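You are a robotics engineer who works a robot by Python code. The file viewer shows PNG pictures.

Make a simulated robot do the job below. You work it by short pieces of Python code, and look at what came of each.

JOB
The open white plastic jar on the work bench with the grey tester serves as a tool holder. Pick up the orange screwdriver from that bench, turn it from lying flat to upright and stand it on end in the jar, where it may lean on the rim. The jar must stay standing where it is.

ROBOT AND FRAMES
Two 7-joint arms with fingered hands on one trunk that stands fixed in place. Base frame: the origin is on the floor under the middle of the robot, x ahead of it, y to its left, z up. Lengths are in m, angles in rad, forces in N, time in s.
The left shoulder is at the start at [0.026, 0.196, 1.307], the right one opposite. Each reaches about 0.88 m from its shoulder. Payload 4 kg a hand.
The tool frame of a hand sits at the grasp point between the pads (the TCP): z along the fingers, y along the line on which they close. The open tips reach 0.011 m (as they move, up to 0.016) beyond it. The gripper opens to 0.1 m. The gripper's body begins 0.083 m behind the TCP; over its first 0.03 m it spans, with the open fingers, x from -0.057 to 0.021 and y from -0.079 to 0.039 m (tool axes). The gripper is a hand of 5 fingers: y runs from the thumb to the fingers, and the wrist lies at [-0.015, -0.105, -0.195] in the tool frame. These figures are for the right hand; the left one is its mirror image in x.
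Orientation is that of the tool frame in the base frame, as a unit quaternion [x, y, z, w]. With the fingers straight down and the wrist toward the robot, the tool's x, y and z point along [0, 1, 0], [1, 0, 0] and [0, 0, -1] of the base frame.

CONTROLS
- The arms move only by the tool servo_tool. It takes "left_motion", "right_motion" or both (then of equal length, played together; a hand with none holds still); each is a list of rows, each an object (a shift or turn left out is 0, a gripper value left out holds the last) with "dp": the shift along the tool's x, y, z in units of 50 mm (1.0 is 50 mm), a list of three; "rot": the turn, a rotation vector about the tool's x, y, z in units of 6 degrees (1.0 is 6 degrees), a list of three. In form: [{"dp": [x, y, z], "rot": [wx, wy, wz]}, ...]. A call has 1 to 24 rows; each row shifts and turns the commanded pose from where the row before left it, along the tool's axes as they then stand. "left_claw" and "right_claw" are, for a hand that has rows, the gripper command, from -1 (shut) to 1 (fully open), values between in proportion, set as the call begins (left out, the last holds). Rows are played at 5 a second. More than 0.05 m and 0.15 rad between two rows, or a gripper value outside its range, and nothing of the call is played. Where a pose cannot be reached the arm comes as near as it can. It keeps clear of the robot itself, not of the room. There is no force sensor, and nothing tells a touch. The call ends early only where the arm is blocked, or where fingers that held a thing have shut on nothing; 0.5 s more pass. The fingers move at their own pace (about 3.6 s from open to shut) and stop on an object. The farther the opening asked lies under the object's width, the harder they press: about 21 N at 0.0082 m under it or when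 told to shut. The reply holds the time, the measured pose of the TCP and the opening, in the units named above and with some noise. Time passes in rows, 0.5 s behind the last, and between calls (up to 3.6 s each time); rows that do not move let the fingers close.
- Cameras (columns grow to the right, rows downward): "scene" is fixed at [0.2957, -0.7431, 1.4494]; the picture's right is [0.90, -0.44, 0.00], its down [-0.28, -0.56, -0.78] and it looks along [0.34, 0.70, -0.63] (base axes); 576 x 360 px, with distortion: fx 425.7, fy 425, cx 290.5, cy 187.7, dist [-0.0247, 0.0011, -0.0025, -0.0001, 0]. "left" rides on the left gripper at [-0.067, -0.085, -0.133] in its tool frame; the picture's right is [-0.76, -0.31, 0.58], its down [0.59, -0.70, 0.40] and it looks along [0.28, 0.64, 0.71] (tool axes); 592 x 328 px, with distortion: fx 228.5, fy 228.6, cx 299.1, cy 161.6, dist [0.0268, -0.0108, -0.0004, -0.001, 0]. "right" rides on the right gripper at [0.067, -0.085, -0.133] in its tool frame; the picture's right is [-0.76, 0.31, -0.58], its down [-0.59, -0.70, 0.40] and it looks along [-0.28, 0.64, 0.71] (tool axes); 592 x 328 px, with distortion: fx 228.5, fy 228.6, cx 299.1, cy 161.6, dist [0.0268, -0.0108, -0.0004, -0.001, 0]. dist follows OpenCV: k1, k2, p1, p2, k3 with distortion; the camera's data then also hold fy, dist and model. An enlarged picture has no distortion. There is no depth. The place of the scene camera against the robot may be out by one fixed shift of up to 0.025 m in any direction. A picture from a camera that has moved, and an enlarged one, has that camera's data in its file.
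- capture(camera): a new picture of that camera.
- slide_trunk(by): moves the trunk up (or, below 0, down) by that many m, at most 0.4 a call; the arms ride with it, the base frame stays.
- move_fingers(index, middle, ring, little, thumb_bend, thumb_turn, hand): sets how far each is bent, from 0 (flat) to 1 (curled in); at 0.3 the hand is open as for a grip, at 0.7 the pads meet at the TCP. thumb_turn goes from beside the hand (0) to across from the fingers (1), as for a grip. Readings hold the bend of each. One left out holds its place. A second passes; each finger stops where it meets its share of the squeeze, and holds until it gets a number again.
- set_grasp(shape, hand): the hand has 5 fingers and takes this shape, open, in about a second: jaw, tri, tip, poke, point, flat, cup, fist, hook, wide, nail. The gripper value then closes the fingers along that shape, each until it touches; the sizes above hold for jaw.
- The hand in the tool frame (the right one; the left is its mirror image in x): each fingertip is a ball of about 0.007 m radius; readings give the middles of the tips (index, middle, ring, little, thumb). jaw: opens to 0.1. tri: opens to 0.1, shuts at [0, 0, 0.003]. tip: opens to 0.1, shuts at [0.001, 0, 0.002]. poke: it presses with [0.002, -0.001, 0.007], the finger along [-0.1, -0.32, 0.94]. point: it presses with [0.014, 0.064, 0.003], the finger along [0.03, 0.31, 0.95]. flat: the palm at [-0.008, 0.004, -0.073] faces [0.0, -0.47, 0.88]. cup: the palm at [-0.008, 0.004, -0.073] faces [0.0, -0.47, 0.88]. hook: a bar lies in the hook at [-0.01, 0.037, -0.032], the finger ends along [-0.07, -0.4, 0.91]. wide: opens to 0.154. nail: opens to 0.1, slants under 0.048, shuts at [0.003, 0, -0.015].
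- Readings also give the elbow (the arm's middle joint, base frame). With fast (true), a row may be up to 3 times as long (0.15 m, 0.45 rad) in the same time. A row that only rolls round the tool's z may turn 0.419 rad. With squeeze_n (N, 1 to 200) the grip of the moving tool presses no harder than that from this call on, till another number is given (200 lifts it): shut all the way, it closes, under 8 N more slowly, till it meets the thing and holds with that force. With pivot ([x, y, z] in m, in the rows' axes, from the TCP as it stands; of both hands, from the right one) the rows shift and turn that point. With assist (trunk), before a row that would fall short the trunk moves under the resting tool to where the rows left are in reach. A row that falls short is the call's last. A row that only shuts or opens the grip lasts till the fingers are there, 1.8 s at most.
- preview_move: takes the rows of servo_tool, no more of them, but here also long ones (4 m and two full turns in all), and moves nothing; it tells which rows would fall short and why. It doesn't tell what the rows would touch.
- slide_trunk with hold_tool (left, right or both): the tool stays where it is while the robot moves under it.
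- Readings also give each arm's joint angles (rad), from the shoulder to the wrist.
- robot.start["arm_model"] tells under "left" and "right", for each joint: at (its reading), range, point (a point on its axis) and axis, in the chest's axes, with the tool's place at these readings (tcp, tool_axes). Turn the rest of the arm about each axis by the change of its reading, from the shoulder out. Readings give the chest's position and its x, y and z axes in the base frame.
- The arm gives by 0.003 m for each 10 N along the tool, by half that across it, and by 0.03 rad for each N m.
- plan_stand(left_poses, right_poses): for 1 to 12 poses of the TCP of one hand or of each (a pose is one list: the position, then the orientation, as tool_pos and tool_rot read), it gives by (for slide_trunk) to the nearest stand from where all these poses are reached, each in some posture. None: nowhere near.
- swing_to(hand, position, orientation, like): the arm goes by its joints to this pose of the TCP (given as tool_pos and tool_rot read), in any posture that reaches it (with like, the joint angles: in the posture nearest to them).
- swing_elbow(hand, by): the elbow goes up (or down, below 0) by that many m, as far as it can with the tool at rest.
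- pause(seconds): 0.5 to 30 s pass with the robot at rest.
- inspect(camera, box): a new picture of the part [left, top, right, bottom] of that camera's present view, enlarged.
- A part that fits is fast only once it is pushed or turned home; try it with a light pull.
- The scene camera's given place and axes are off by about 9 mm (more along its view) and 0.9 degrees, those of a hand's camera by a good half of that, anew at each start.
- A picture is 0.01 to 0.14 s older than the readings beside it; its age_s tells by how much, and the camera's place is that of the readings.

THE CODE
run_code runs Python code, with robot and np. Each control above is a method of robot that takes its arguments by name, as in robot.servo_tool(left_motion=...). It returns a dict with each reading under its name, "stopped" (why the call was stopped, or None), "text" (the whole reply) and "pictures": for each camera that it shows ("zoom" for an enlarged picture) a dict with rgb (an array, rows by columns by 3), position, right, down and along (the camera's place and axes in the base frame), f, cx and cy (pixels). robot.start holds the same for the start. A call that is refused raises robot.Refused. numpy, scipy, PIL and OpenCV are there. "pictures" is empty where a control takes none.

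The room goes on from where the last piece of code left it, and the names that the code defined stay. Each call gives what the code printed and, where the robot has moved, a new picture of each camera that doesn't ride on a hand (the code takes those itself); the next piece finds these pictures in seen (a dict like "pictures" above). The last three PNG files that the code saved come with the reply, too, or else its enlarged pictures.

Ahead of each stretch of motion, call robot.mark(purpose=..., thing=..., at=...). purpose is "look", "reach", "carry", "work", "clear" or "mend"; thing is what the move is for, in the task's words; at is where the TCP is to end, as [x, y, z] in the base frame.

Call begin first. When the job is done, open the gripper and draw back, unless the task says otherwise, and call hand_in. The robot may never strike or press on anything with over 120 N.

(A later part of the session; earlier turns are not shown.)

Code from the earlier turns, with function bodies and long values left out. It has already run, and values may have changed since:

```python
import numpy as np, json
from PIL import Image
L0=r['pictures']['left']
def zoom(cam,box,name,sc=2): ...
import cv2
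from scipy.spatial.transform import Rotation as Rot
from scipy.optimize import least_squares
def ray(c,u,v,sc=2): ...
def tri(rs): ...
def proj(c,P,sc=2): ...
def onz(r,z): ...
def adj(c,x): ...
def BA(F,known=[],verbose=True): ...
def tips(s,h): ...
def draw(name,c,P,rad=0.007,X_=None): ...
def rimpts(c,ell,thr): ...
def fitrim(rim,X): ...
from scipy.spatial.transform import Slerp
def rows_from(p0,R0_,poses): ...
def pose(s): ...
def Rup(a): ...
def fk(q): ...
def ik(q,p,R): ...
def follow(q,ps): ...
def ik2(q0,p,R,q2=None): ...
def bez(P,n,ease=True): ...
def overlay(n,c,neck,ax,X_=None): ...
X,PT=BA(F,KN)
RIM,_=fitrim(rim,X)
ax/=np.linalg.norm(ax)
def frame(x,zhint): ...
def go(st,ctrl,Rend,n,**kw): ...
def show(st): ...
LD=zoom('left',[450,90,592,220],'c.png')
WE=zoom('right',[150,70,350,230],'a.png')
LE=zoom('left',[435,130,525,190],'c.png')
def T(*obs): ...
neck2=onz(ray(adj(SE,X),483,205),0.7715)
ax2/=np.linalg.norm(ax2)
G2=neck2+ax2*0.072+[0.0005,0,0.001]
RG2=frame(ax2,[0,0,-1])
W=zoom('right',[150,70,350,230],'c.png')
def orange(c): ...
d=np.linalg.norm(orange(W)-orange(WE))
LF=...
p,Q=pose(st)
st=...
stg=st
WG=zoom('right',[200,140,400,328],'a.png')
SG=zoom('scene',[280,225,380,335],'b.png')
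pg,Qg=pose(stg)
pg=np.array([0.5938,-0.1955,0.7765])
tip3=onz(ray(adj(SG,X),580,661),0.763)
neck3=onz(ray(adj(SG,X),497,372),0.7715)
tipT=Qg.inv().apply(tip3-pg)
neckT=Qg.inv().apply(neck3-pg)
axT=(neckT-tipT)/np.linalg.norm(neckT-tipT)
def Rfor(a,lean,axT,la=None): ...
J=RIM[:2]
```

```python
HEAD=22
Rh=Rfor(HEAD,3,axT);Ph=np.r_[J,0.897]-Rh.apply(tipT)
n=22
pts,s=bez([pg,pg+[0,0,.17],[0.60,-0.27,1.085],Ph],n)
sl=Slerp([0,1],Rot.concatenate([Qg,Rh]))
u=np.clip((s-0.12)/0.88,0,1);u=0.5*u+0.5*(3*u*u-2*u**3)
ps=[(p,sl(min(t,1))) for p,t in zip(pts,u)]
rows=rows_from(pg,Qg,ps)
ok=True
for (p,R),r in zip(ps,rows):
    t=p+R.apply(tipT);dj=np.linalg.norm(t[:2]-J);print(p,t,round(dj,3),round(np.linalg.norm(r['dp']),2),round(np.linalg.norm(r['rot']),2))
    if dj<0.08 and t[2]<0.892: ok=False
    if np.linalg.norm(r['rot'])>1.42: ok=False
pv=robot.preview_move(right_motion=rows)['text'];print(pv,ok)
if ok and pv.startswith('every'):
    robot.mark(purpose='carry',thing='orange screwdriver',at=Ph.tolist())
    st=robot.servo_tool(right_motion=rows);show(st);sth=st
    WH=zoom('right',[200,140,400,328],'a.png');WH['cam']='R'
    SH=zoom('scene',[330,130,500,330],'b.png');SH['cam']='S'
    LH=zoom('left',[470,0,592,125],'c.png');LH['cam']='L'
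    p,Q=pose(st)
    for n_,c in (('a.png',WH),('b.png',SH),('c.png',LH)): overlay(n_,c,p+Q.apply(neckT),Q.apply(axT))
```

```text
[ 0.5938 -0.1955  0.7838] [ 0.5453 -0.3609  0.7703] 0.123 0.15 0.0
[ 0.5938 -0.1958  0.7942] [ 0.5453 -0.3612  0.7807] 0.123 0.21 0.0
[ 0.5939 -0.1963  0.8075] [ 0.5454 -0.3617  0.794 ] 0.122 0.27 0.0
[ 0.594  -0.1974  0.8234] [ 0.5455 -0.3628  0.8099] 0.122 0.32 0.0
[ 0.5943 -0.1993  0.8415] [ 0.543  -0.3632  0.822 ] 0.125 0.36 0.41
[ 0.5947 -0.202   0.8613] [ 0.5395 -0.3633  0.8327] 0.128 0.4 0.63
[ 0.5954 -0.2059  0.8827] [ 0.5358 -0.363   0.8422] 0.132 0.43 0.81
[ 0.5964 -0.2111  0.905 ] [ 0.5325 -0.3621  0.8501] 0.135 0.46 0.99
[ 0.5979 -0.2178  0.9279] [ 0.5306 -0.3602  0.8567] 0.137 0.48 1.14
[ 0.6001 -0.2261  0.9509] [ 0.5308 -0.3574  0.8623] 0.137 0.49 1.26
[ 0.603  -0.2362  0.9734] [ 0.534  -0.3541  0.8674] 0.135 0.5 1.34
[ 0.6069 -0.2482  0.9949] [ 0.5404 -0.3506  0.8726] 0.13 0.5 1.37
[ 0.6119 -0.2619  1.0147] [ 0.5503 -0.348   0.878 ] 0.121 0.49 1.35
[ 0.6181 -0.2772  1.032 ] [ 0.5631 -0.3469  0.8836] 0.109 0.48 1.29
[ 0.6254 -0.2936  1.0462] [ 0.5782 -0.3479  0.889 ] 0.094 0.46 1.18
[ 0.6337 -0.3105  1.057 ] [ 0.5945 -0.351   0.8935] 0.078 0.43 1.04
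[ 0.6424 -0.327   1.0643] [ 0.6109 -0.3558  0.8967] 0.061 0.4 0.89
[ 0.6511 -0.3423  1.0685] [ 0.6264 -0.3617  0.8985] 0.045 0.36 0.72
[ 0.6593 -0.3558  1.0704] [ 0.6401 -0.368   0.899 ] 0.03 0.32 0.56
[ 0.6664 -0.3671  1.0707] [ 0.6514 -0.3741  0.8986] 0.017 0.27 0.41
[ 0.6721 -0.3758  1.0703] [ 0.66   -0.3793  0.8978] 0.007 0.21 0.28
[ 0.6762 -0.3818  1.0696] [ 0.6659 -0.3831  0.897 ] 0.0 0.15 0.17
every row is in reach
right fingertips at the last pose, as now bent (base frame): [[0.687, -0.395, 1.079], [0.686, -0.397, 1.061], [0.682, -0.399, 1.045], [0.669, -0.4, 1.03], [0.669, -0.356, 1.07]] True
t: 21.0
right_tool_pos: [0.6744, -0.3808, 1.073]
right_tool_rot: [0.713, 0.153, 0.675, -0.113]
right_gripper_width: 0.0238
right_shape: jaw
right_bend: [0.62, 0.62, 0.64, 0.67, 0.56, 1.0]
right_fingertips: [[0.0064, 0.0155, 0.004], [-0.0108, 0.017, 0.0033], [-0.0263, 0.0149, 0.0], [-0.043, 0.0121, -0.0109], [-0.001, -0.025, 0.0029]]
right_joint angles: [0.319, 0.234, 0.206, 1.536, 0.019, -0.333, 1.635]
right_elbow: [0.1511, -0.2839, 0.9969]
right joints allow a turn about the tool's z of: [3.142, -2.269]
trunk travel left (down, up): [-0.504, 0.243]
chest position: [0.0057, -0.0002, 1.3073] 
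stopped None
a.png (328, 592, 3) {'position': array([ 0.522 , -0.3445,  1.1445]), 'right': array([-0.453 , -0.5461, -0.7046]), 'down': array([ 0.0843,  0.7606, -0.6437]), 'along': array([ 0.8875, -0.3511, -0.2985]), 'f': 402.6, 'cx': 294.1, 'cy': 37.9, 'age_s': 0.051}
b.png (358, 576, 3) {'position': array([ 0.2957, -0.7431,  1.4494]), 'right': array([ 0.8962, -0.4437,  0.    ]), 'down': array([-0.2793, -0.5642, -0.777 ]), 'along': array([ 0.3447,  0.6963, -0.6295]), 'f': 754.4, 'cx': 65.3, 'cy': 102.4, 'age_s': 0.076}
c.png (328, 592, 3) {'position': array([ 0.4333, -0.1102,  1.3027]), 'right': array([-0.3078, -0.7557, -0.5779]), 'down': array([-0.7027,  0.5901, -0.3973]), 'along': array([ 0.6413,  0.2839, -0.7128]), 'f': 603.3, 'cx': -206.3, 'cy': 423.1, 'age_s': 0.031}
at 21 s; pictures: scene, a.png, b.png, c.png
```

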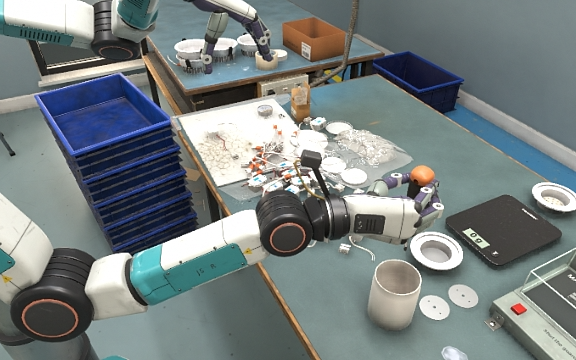

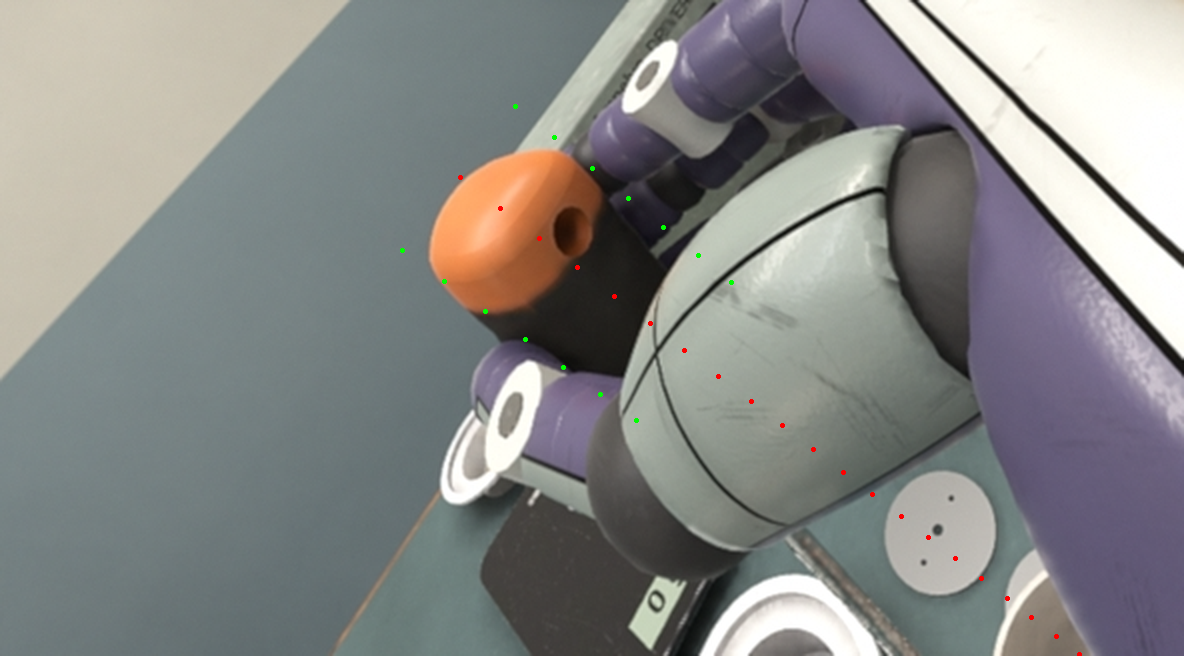

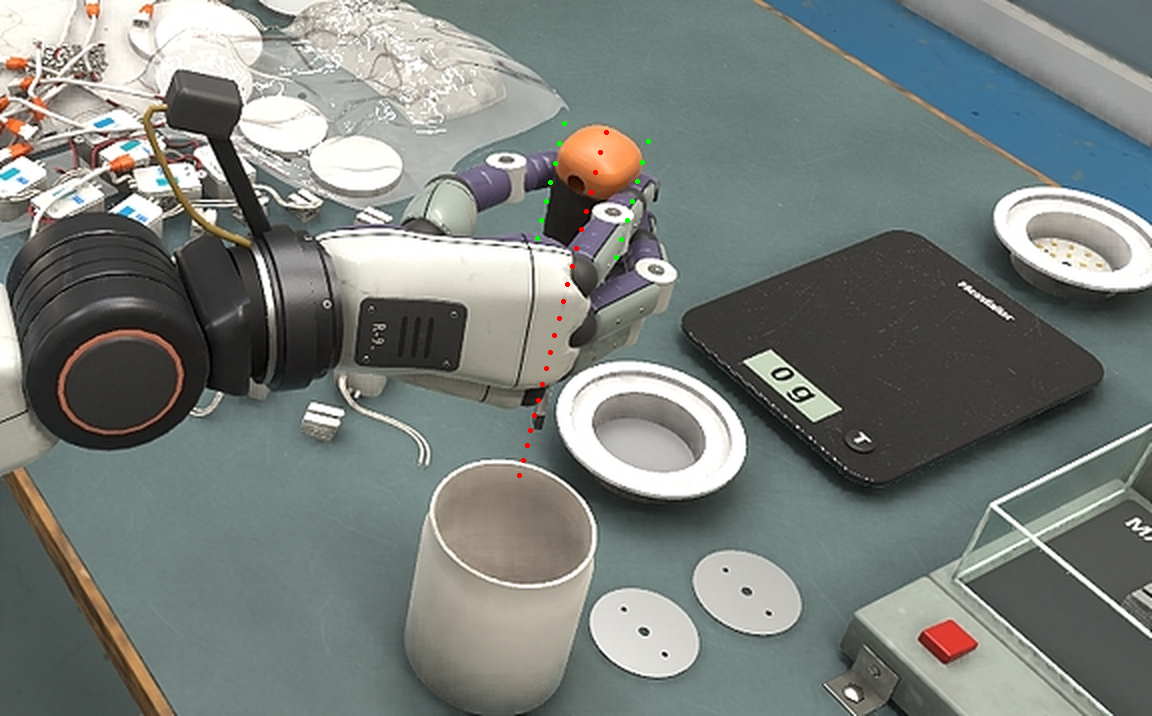

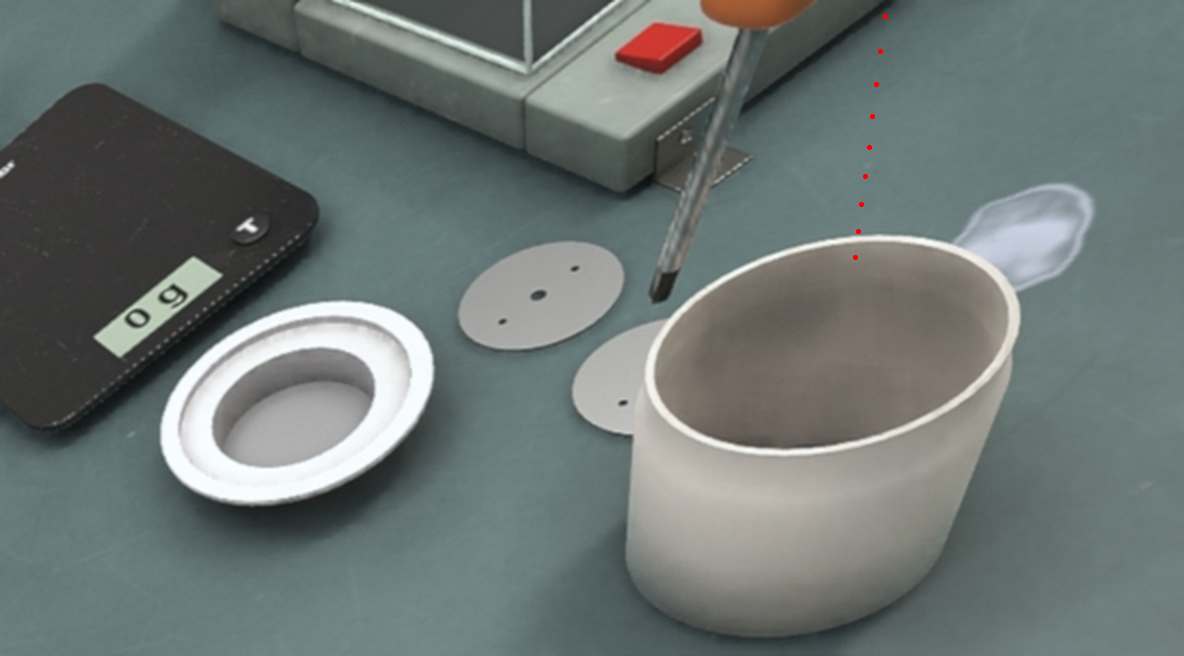

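```python
SI=zoom('scene',[385,155,455,260],'b.png');SI['cam']='S'
LI=zoom('left',[500,0,580,62],'c.png');LI['cam']='L'
WI=zoom('right',[320,255,420,328],'a.png');WI['cam']='R'
print(T((SH,538,429),(LH,656,301)))
```

```text
b.png (358, 576, 3) {'position': array([ 0.2957, -0.7431,  1.4494]), 'right': array([ 0.8962, -0.4437,  0.    ]), 'down': array([-0.2793, -0.5642, -0.777 ]), 'along': array([ 0.3447,  0.6963, -0.6295]), 'f': 1443.3, 'cx': -152.8, 'cy': 110.9, 'age_s': 0.076}
c.png (328, 592, 3) {'position': array([ 0.4333, -0.1102,  1.3027]), 'right': array([-0.3078, -0.7557, -0.5779]), 'down': array([-0.7027,  0.5901, -0.3973]), 'along': array([ 0.6413,  0.2839, -0.7128]), 'f': 1212.1, 'cx': -969.1, 'cy': 848.0, 'age_s': 0.031}
a.png (328, 592, 3) {'position': array([ 0.522 , -0.3445,  1.1445]), 'right': array([-0.453 , -0.5461, -0.7046]), 'down': array([ 0.0843,  0.7606, -0.6437]), 'along': array([ 0.8875, -0.3511, -0.2985]), 'f': 1040.7, 'cx': -24.6, 'cy': -421.8, 'age_s': 0.051}
(array([ 0.6983, -0.3554,  0.8915]), [0.0003, 0.0003])
at 21 s; pictures: b.png, c.png, a.png
```

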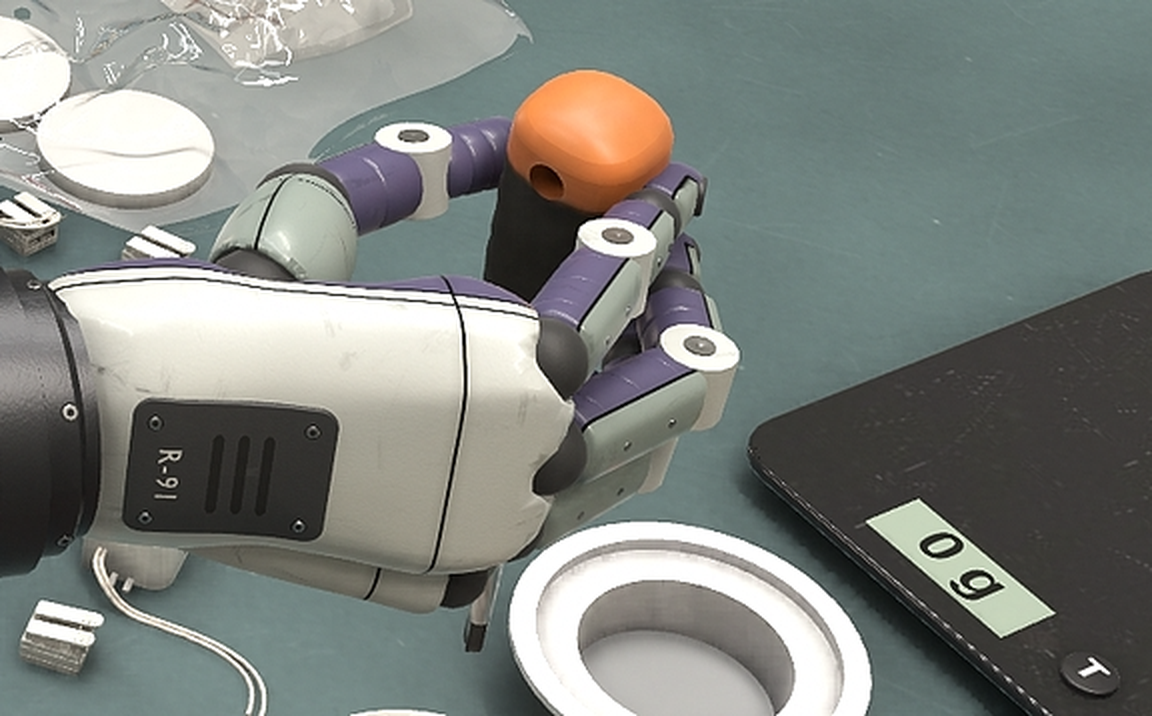

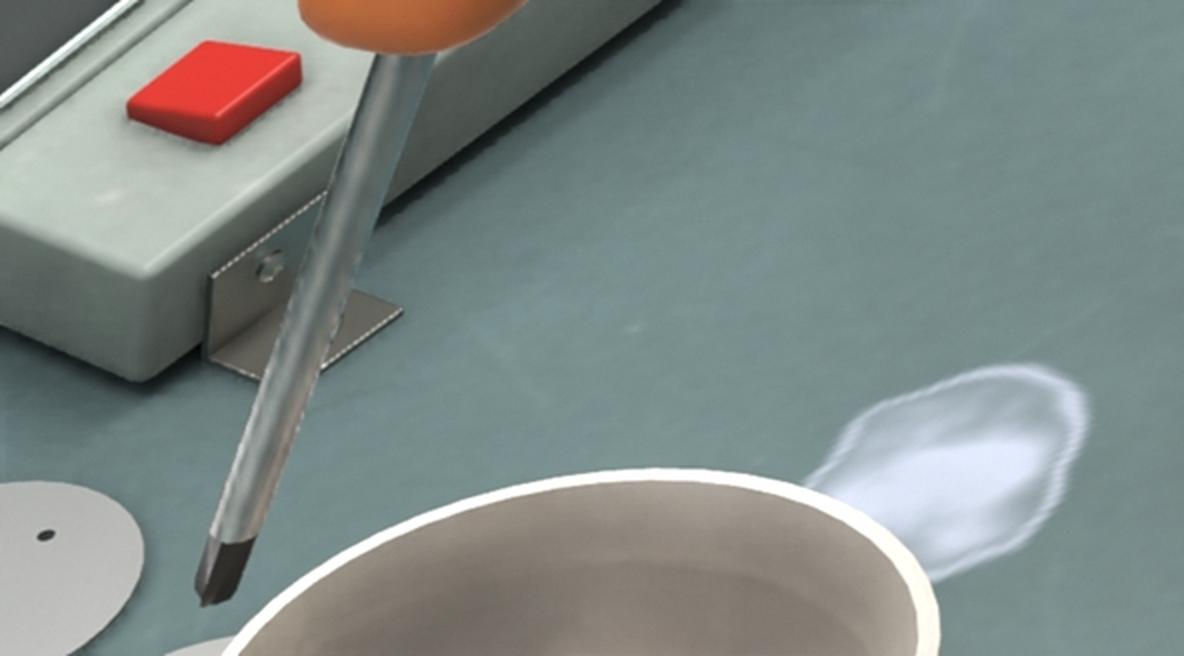

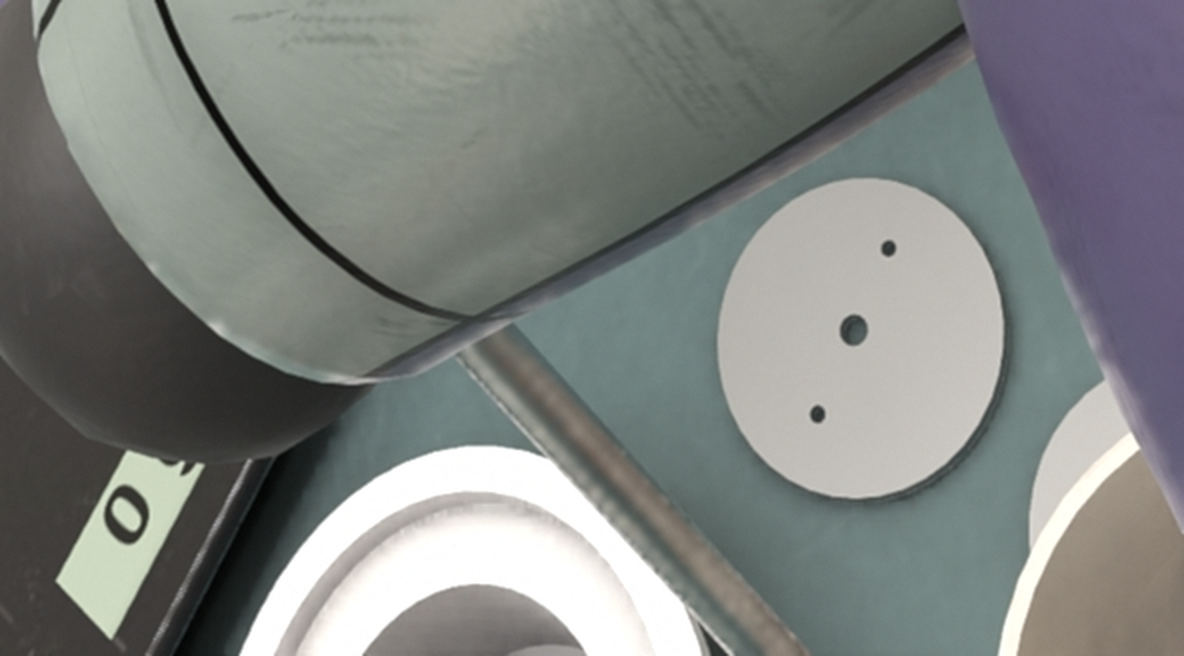

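```python
LP={k:np.mean([c[k] for c in (L0,LD,LF,LI)],0) for k in ('position','right','down','along')}
LI.update(LP);LH.update(LP)
def fitax(pts_s,pts_l,x0):
    def f(x):
        t=x[:3];a=np.array([x[3],x[4],1]);a/=np.linalg.norm(a);o=[]
        for c,u,v,s,w in pts_s:
            O,d=ray(adj(c,X),u,v);o+=list(np.cross(t+a*s-O,d)*w)
        for c,u,v in pts_l:
            O,d=ray(adj(c,X),u,v);n=np.cross(d,a);o.append((t-O)@n/np.linalg.norm(n))
        return np.array(o)
    s=least_squares(f,x0);a=np.r_[s.x[3:],1];print('res mm',(s.fun*1000).round(1));return s.x[:3],a/np.linalg.norm(a)
tp,aa=fitax([(SI,474,651,0,1),(LI,212,603,0,1),(SI,591,140,.194,.5),(WH,516,228,.194,.5)],[(LI,405,55),(WI,485,340),(WI,766,655)],[.69,-.35,.89,0,0])
print(tp,aa,np.degrees(np.arccos(aa[2])))
hh=T((SI,547,181),(WH,571,231));print('hole',hh,(hh[0]-tp)@aa, (PT['hole']-PT['tip'])@ax)
p,Q=pose(sth);p=(p+Ph)/2
tipT=Q.inv().apply(tp-p);axT=Q.inv().apply(aa);print(tipT,axT,tipT+axT*.18)
# check rim & features
for k,c,u,v in (('d2b',WI,853,330),('lcd1',WI,112,639),('d2b',LH,538,295),('d2b',SH,746,591)): print(k,onz(ray(adj(c,X),u,v),PT[k][2])-PT[k])
th=np.linspace(0,2*np.pi,24,endpoint=False);RP=np.stack([RIM[0]+RIM[3]*np.cos(th),RIM[1]+RIM[3]*np.sin(th),0*th+RIM[2]],1)
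for n_,c in (('a.png',LH),('b.png',SH)):
    Image.fromarray(c['rgb']).resize((c['rgb'].shape[1]*2,c['rgb'].shape[0]*2),Image.LANCZOS).save(n_);overlay(n_,c,tp+aa*.1015,aa);draw(n_,c,RP,0.001)
JZ=zoom('scene',[355,252,435,338],'c.png');JZ['cam']='S'
draw('c.png',JZ,np.vstack([np.stack([RIM[0]+.043*np.cos(th),RIM[1]+.043*np.sin(th),0*th+z],1) for z in (0.765,0.845)]),0.0005)
```

```text
res mm [-0.4 -0.1 -0.4  0.2  0.3 -0.1  0.2 -0.   0.2 -0.2 -0.5 -0.2 -0.2 -0.
  0.6]
[ 0.6974 -0.356   0.893 ] [-0.1122 -0.109   0.9877] 9.001798236338757
hole (array([ 0.6604, -0.3811,  1.082 ]), [0.0003, 0.0003]) 0.19360222845113573 0.19139692274156742
[-0.1752 -0.0233  0.0411] [ 0.9728  0.1044 -0.2068] [-0.0001 -0.0046  0.0039]
d2b [0.0014 0.0007 0.    ]
lcd1 [0.0023 0.002  0.    ]
d2b [0.0014 0.0019 0.    ]
d2b [-0.0003  0.0001  0.    ]
c.png (358, 576, 3) {'position': array([ 0.2957, -0.7431,  1.4494]), 'right': array([ 0.8962, -0.4437,  0.    ]), 'down': array([-0.2793, -0.5642, -0.777 ]), 'along': array([ 0.3447,  0.6963, -0.6295]), 'f': 1745.1, 'cx': -143.0, 'cy': -264.7, 'age_s': 0.076}
at 21 s; pictures: a.png, b.png, c.png
```

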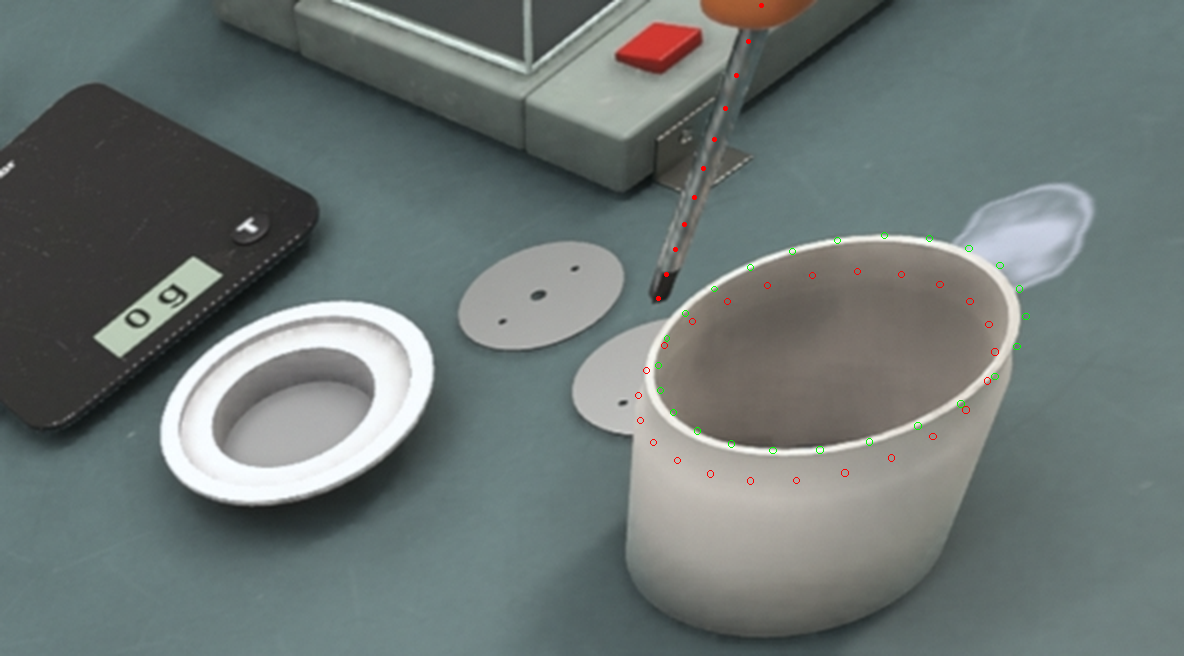

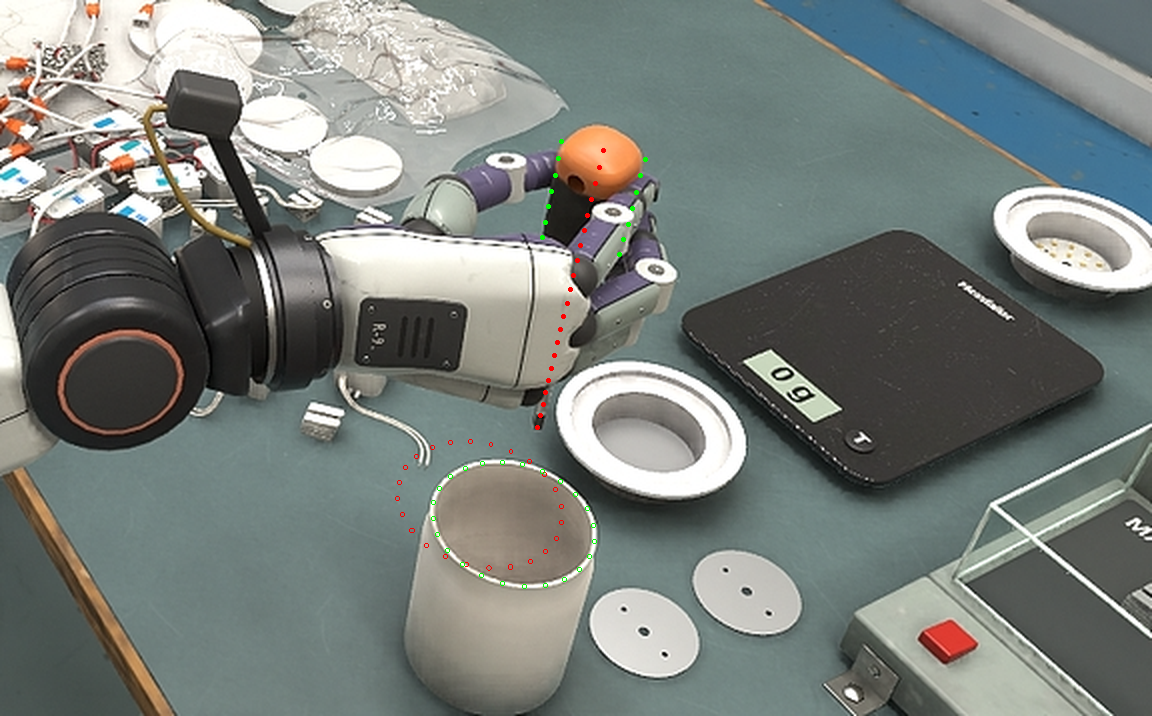

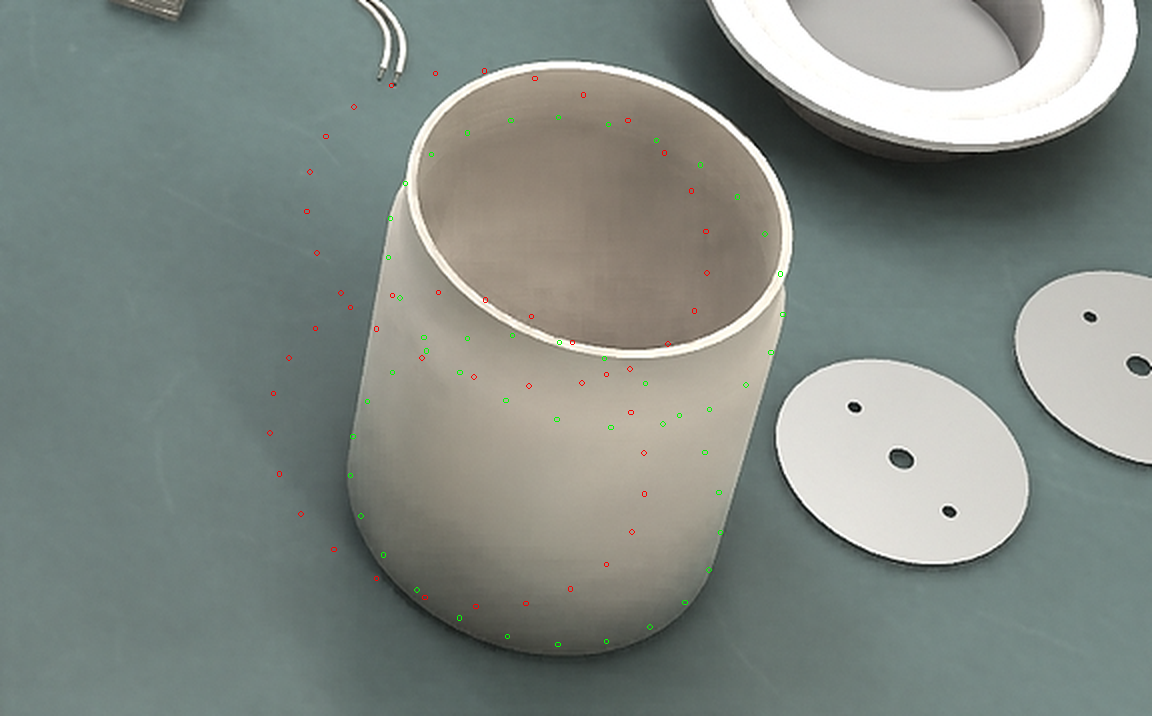

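```python
la=np.radians(222);hl=np.array([np.cos(la),np.sin(la),0]);l=np.radians(15.5)
af=np.cos(l)*np.array([0,0,1])+np.sin(l)*hl
c_=np.cross(aa,af);Rl=Rot.from_rotvec(c_/np.linalg.norm(c_)*np.arcsin(np.linalg.norm(c_)))*Q
tf=np.r_[J,0.7655]-hl*0.005
n=17
tps,s=bez([tp,np.r_[tf[:2],0.895],np.r_[tf[:2],0.87],tf],n)
sl=Slerp([0,1],Rot.concatenate([Q,Rl]))
ps=[(t-sl(min(u,1)).apply(tipT),sl(min(u,1))) for t,u in zip(tps,s)]
rows=rows_from(p,Q,ps)
def clear(t,a):
    m=1
    for L in np.arange(0,0.2,0.001):
        r=np.interp(L,[0,.101,.102,.105,.109,.125,.15,.2],[.003,.003,.008,.0125,.0137,.0125,.017,.017]);q=t+a*L
        m=min(m,np.hypot(0.039-np.linalg.norm(q[:2]-J),max(0,q[2]-RIM[2]))-r)
    return m
for (a,R),t in zip(ps,tps): print(a,t,round(clear(t,R.apply(axT)),4))
follow(sth['right_joint angles'],ps[3::4]+[ps[-1],(ps[-1][0]+Rl.apply([0.03,0,-.1]),Rl)])
pv=robot.preview_move(right_motion=rows)['text'];print(pv)
```

```text
[ 0.6721 -0.384   1.0713] [ 0.6946 -0.3584  0.8931] 0.0239
[ 0.6673 -0.3881  1.0709] [ 0.6904 -0.362   0.8928] 0.0244
[ 0.6612 -0.3933  1.0691] [ 0.6851 -0.3666  0.8912] 0.0254
[ 0.6548 -0.3987  1.0643] [ 0.6795 -0.3713  0.8866] 0.0262
[ 0.6496 -0.4031  1.056 ] [ 0.6754 -0.3748  0.8786] 0.0261
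[ 0.646  -0.4061  1.0455] [ 0.6729 -0.3769  0.8685] 0.0267
[ 0.6433 -0.4083  1.0341] [ 0.6715 -0.3782  0.8574] 0.0285
[ 0.6413 -0.41    1.0221] [ 0.6706 -0.3789  0.8457] 0.0296
[ 0.6395 -0.4114  1.0099] [ 0.6701 -0.3793  0.834 ] 0.0303
[ 0.638  -0.4127  0.9979] [ 0.6698 -0.3796  0.8223] 0.0303
[ 0.6367 -0.4137  0.9862] [ 0.6697 -0.3797  0.811 ] 0.027
[ 0.6355 -0.4147  0.9751] [ 0.6696 -0.3797  0.8003] 0.0239
[ 0.6345 -0.4155  0.965 ] [ 0.6696 -0.3798  0.7906] 0.0191
[ 0.6336 -0.4163  0.956 ] [ 0.6696 -0.3798  0.782 ] 0.0119
[ 0.6328 -0.4169  0.9485] [ 0.6696 -0.3798  0.7747] 0.0069
[ 0.6322 -0.4173  0.9427] [ 0.6696 -0.3798  0.7692] 0.0035
[ 0.6319 -0.4176  0.9389] [ 0.6696 -0.3798  0.7655] 0.0018
[ 0.25  0.28  0.22  1.56  0.07 -0.3   1.66] 0.0 elbow [ 0.13 -0.3   0.99] wrist [ 0.43 -0.37  1.05]
[ 0.2   0.28  0.23  1.47  0.1  -0.14  1.67] 0.0 elbow [ 0.12 -0.3   0.99] wrist [ 0.42 -0.38  1.01]
[0.2  0.28 0.22 1.32 0.11 0.04 1.68] 0.0 elbow [ 0.11 -0.3   0.99] wrist [ 0.42 -0.39  0.95]
[0.21 0.27 0.2  1.19 0.12 0.18 1.69] 0.0 elbow [ 0.12 -0.3   0.99] wrist [ 0.41 -0.39  0.92]
[0.21 0.27 0.2  1.17 0.12 0.19 1.7 ] 0.0 elbow [ 0.12 -0.3   0.99] wrist [ 0.41 -0.39  0.91]
[-0.09  0.36  0.29  1.51  0.19  0.11  1.78] 0.0 elbow [ 0.02 -0.33  0.99] wrist [ 0.32 -0.43  0.94]
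every row is in reach
right fingertips at the last pose, as now bent (base frame): [[0.642, -0.43, 0.945], [0.643, -0.431, 0.928], [0.64, -0.431, 0.912], [0.629, -0.432, 0.895], [0.626, -0.392, 0.938]]
at 21 s; pictures: scene
```

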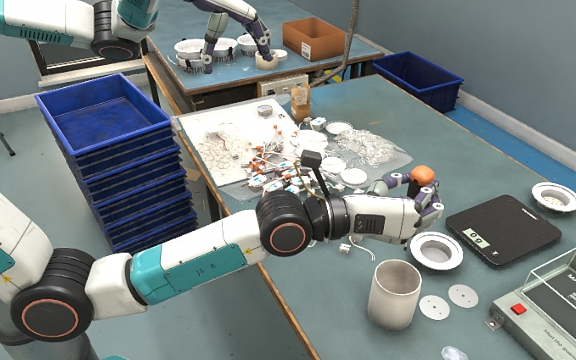

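```python
Pl=ps[-1][0]
robot.mark(purpose='carry',thing='orange screwdriver',at=Pl.tolist())
st=robot.servo_tool(right_motion=rows);show(st);stl=st
WJ=zoom('right',[200,140,400,328],'a.png');WJ['cam']='R'
SJ=zoom('scene',[330,225,440,340],'b.png');SJ['cam']='S'
LJ=zoom('left',[490,15,592,105],'c.png');LJ['cam']='L';LJ.update(LP)
for n_,c in (('a.png',WJ),('b.png',SJ),('c.png',LJ)): overlay(n_,c,tf+af*.1015,af);draw(n_,c,RP,0.0005)
```

```text
t: 24.7
right_tool_pos: [0.6329, -0.4166, 0.9401]
right_tool_rot: [0.679, 0.136, 0.709, -0.133]
right_gripper_width: 0.0241
right_shape: jaw
right_bend: [0.62, 0.62, 0.64, 0.67, 0.56, 1.0]
right_fingertips: [[0.0064, 0.0155, 0.004], [-0.0108, 0.017, 0.0033], [-0.0282, 0.015, -0.0003], [-0.043, 0.0121, -0.0109], [-0.0005, -0.0249, 0.0024]]
right_joint angles: [0.211, 0.288, 0.185, 1.173, 0.162, 0.187, 1.667]
right_elbow: [0.1221, -0.3006, 0.994]
right joints allow a turn about the tool's z of: [2.618, -0.698]
trunk travel left (down, up): [-0.504, 0.243]
chest position: [0.0067, -0.0008, 1.3065] 
stopped None
a.png (328, 592, 3) {'position': array([ 0.4753, -0.387 ,  0.9991]), 'right': array([-0.389 , -0.4959, -0.7764]), 'down': array([ 0.1343,  0.8032, -0.5803]), 'along': array([ 0.9113, -0.33  , -0.246 ]), 'f': 402.6, 'cx': 294.1, 'cy': 37.9, 'age_s': 0.042}
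b.png (358, 576, 3) {'position': array([ 0.2957, -0.7431,  1.4494]), 'right': array([ 0.8962, -0.4437,  0.    ]), 'down': array([-0.2793, -0.5642, -0.777 ]), 'along': array([ 0.3447,  0.6963, -0.6295]), 'f': 1307.5, 'cx': -4.3, 'cy': -115.1, 'age_s': 0.1}
c.png (328, 592, 3) {'position': array([ 0.4351, -0.1101,  1.3029]), 'right': array([-0.3068, -0.7566, -0.5774]), 'down': array([-0.7042,  0.5886, -0.3971]), 'along': array([ 0.6403,  0.2847, -0.7134]), 'f': 837.3, 'cx': -516.1, 'cy': 531.9, 'age_s': 0.022}
at 25 s; pictures: scene, a.png, b.png, c.png
```

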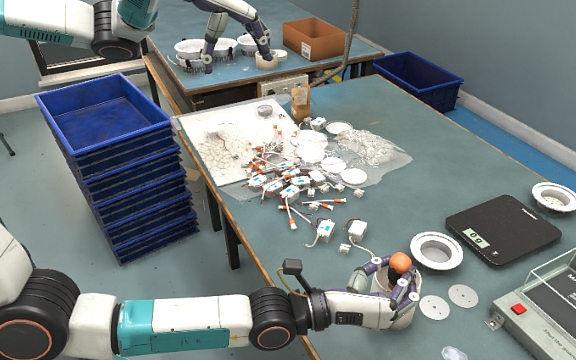

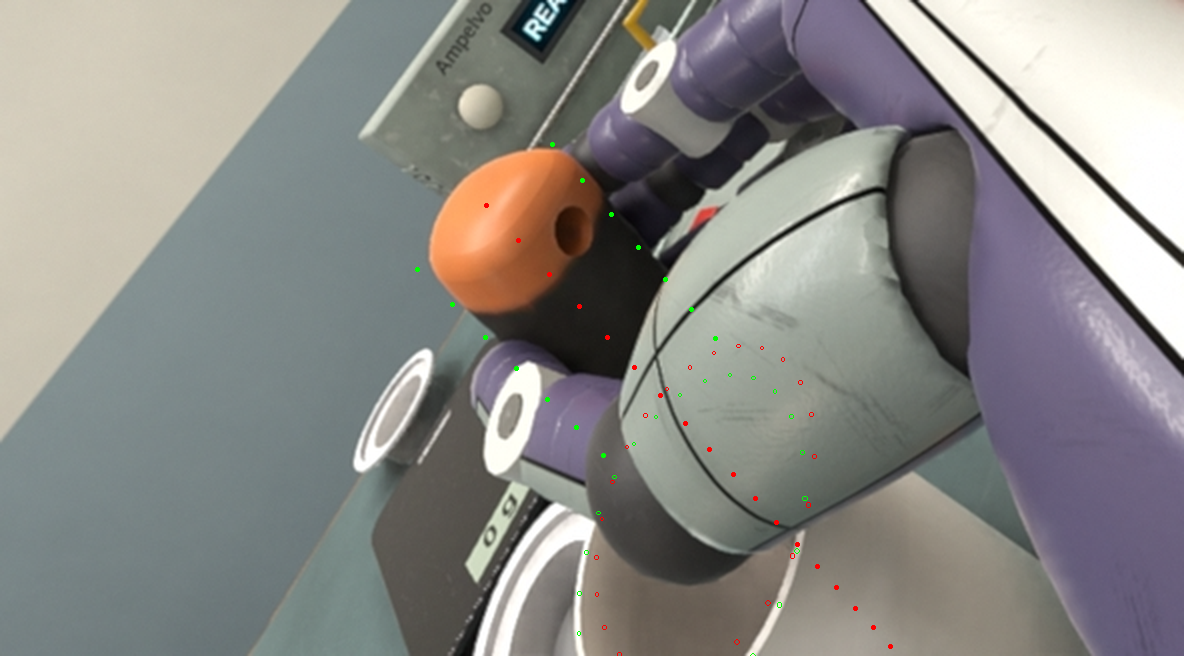

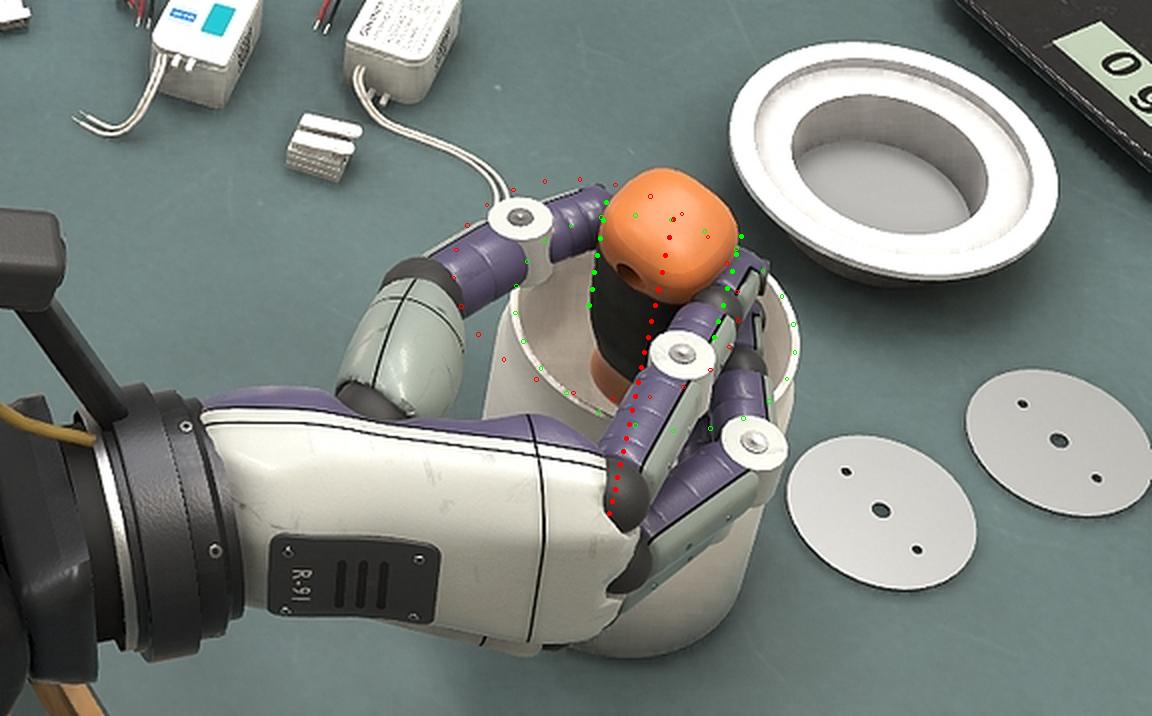

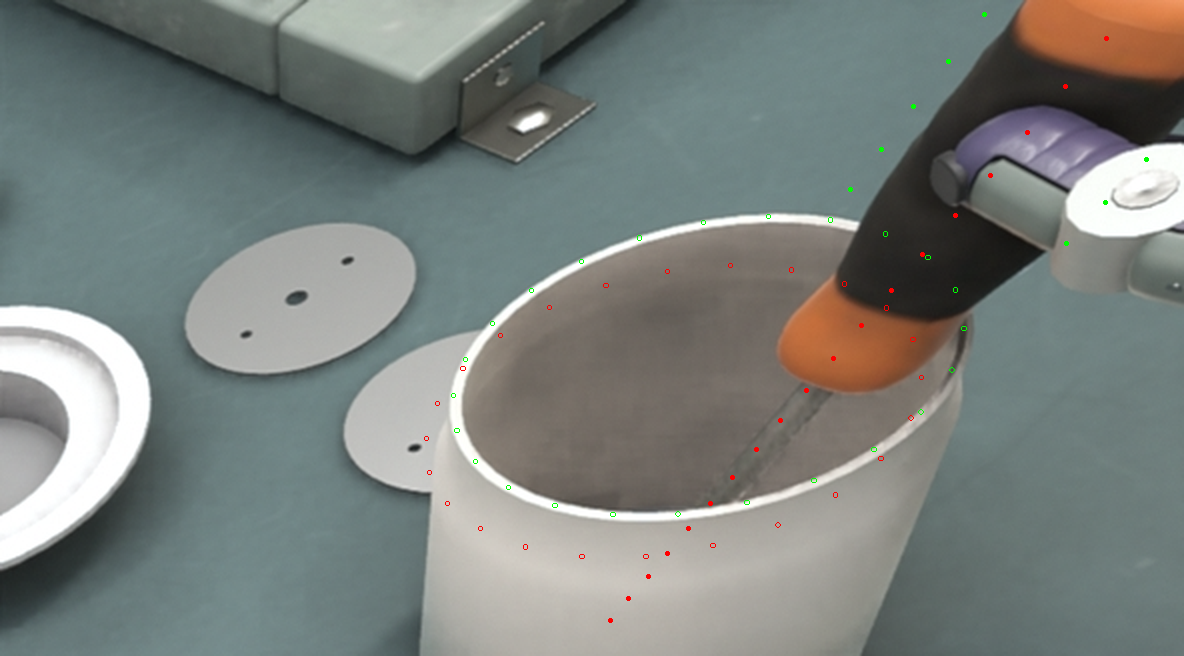

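```python
p,Q=pose(st)
robot.mark(purpose='carry',thing='orange screwdriver',at=(p+[0,0,-.0035]).tolist())
st=robot.servo_tool(right_motion=rows_from(p,Q,[(p+[0,0,-.002],Q),(p+[0,0,-.0035],Q)]));show(st)
p,Q=pose(st)
PEND=p+Q.apply([0,0,-0.11])+[0,0,0.07]
robot.mark(purpose='clear',thing='orange screwdriver',at=PEND.tolist())
st=robot.servo_tool(right_motion=[{'dp':[0,0,0]}],right_claw=0.5);show(st)
WK=zoom('right',[200,140,400,328],'a.png');WK['cam']='R'
SK=zoom('scene',[330,225,440,340],'b.png');SK['cam']='S'
LK=zoom('left',[490,15,592,105],'c.png');LK['cam']='L';LK.update(LP)
for n_,c in (('a.png',WK),('b.png',SK),('c.png',LK)): overlay(n_,c,tf+af*.1015,af);draw(n_,c,RP,0.0005)
```

```text
t: 25.4
right_tool_pos: [0.6343, -0.4161, 0.9353]
right_tool_rot: [0.679, 0.137, 0.709, -0.132]
right_gripper_width: 0.0241
right_shape: jaw
right_bend: [0.62, 0.62, 0.64, 0.67, 0.56, 1.0]
right_fingertips: [[0.0064, 0.0155, 0.004], [-0.0108, 0.017, 0.0033], [-0.0282, 0.015, -0.0003], [-0.043, 0.0121, -0.0109], [-0.0005, -0.0249, 0.0024]]
right_joint angles: [0.218, 0.288, 0.182, 1.154, 0.162, 0.199, 1.667]
right_elbow: [0.1188, -0.2983, 0.9919]
right joints allow a turn about the tool's z of: [2.443, -0.698]
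trunk travel left (down, up): [-0.504, 0.243]
chest position: [0.0067, -0.0008, 1.3065] 
stopped None
t: 27.4
right_tool_pos: [0.6328, -0.4171, 0.9364]
right_tool_rot: [0.679, 0.136, 0.709, -0.134]
right_gripper_width: 0.0715
right_shape: jaw
right_bend: [0.41, 0.4, 0.4, 0.4, 0.4, 0.99]
right_fingertips: [[0.0069, 0.0436, 0.0027], [-0.0116, 0.0454, 0.0033], [-0.0279, 0.045, 0.0014], [-0.0425, 0.0439, -0.0159], [-0.0004, -0.045, 0.003]]
right_joint angles: [0.216, 0.288, 0.182, 1.155, 0.162, 0.199, 1.665]
right_elbow: [0.1208, -0.2981, 0.9918]
right joints allow a turn about the tool's z of: [2.443, -0.698]
trunk travel left (down, up): [-0.504, 0.243]
chest position: [0.0067, -0.0008, 1.3065] 
stopped None
a.png (328, 592, 3) {'position': array([ 0.476 , -0.3856,  0.9961]), 'right': array([-0.3897, -0.4969, -0.7753]), 'down': array([ 0.1316,  0.8032, -0.581 ]), 'along': array([ 0.9115, -0.3284, -0.2476]), 'f': 402.6, 'cx': 294.1, 'cy': 37.9, 'age_s': 0.019}
b.png (358, 576, 3) {'position': array([ 0.2957, -0.7431,  1.4494]), 'right': array([ 0.8962, -0.4437,  0.    ]), 'down': array([-0.2793, -0.5642, -0.777 ]), 'along': array([ 0.3447,  0.6963, -0.6295]), 'f': 1307.5, 'cx': -4.3, 'cy': -115.1, 'age_s': 0.077}
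c.png (328, 592, 3) {'position': array([ 0.4352, -0.1101,  1.3029]), 'right': array([-0.3069, -0.7566, -0.5774]), 'down': array([-0.7042,  0.5886, -0.397 ]), 'along': array([ 0.6402,  0.2847, -0.7135]), 'f': 837.3, 'cx': -516.1, 'cy': 531.9, 'age_s': 0.033}
at 27 s; pictures: scene, a.png, b.png, c.png
```

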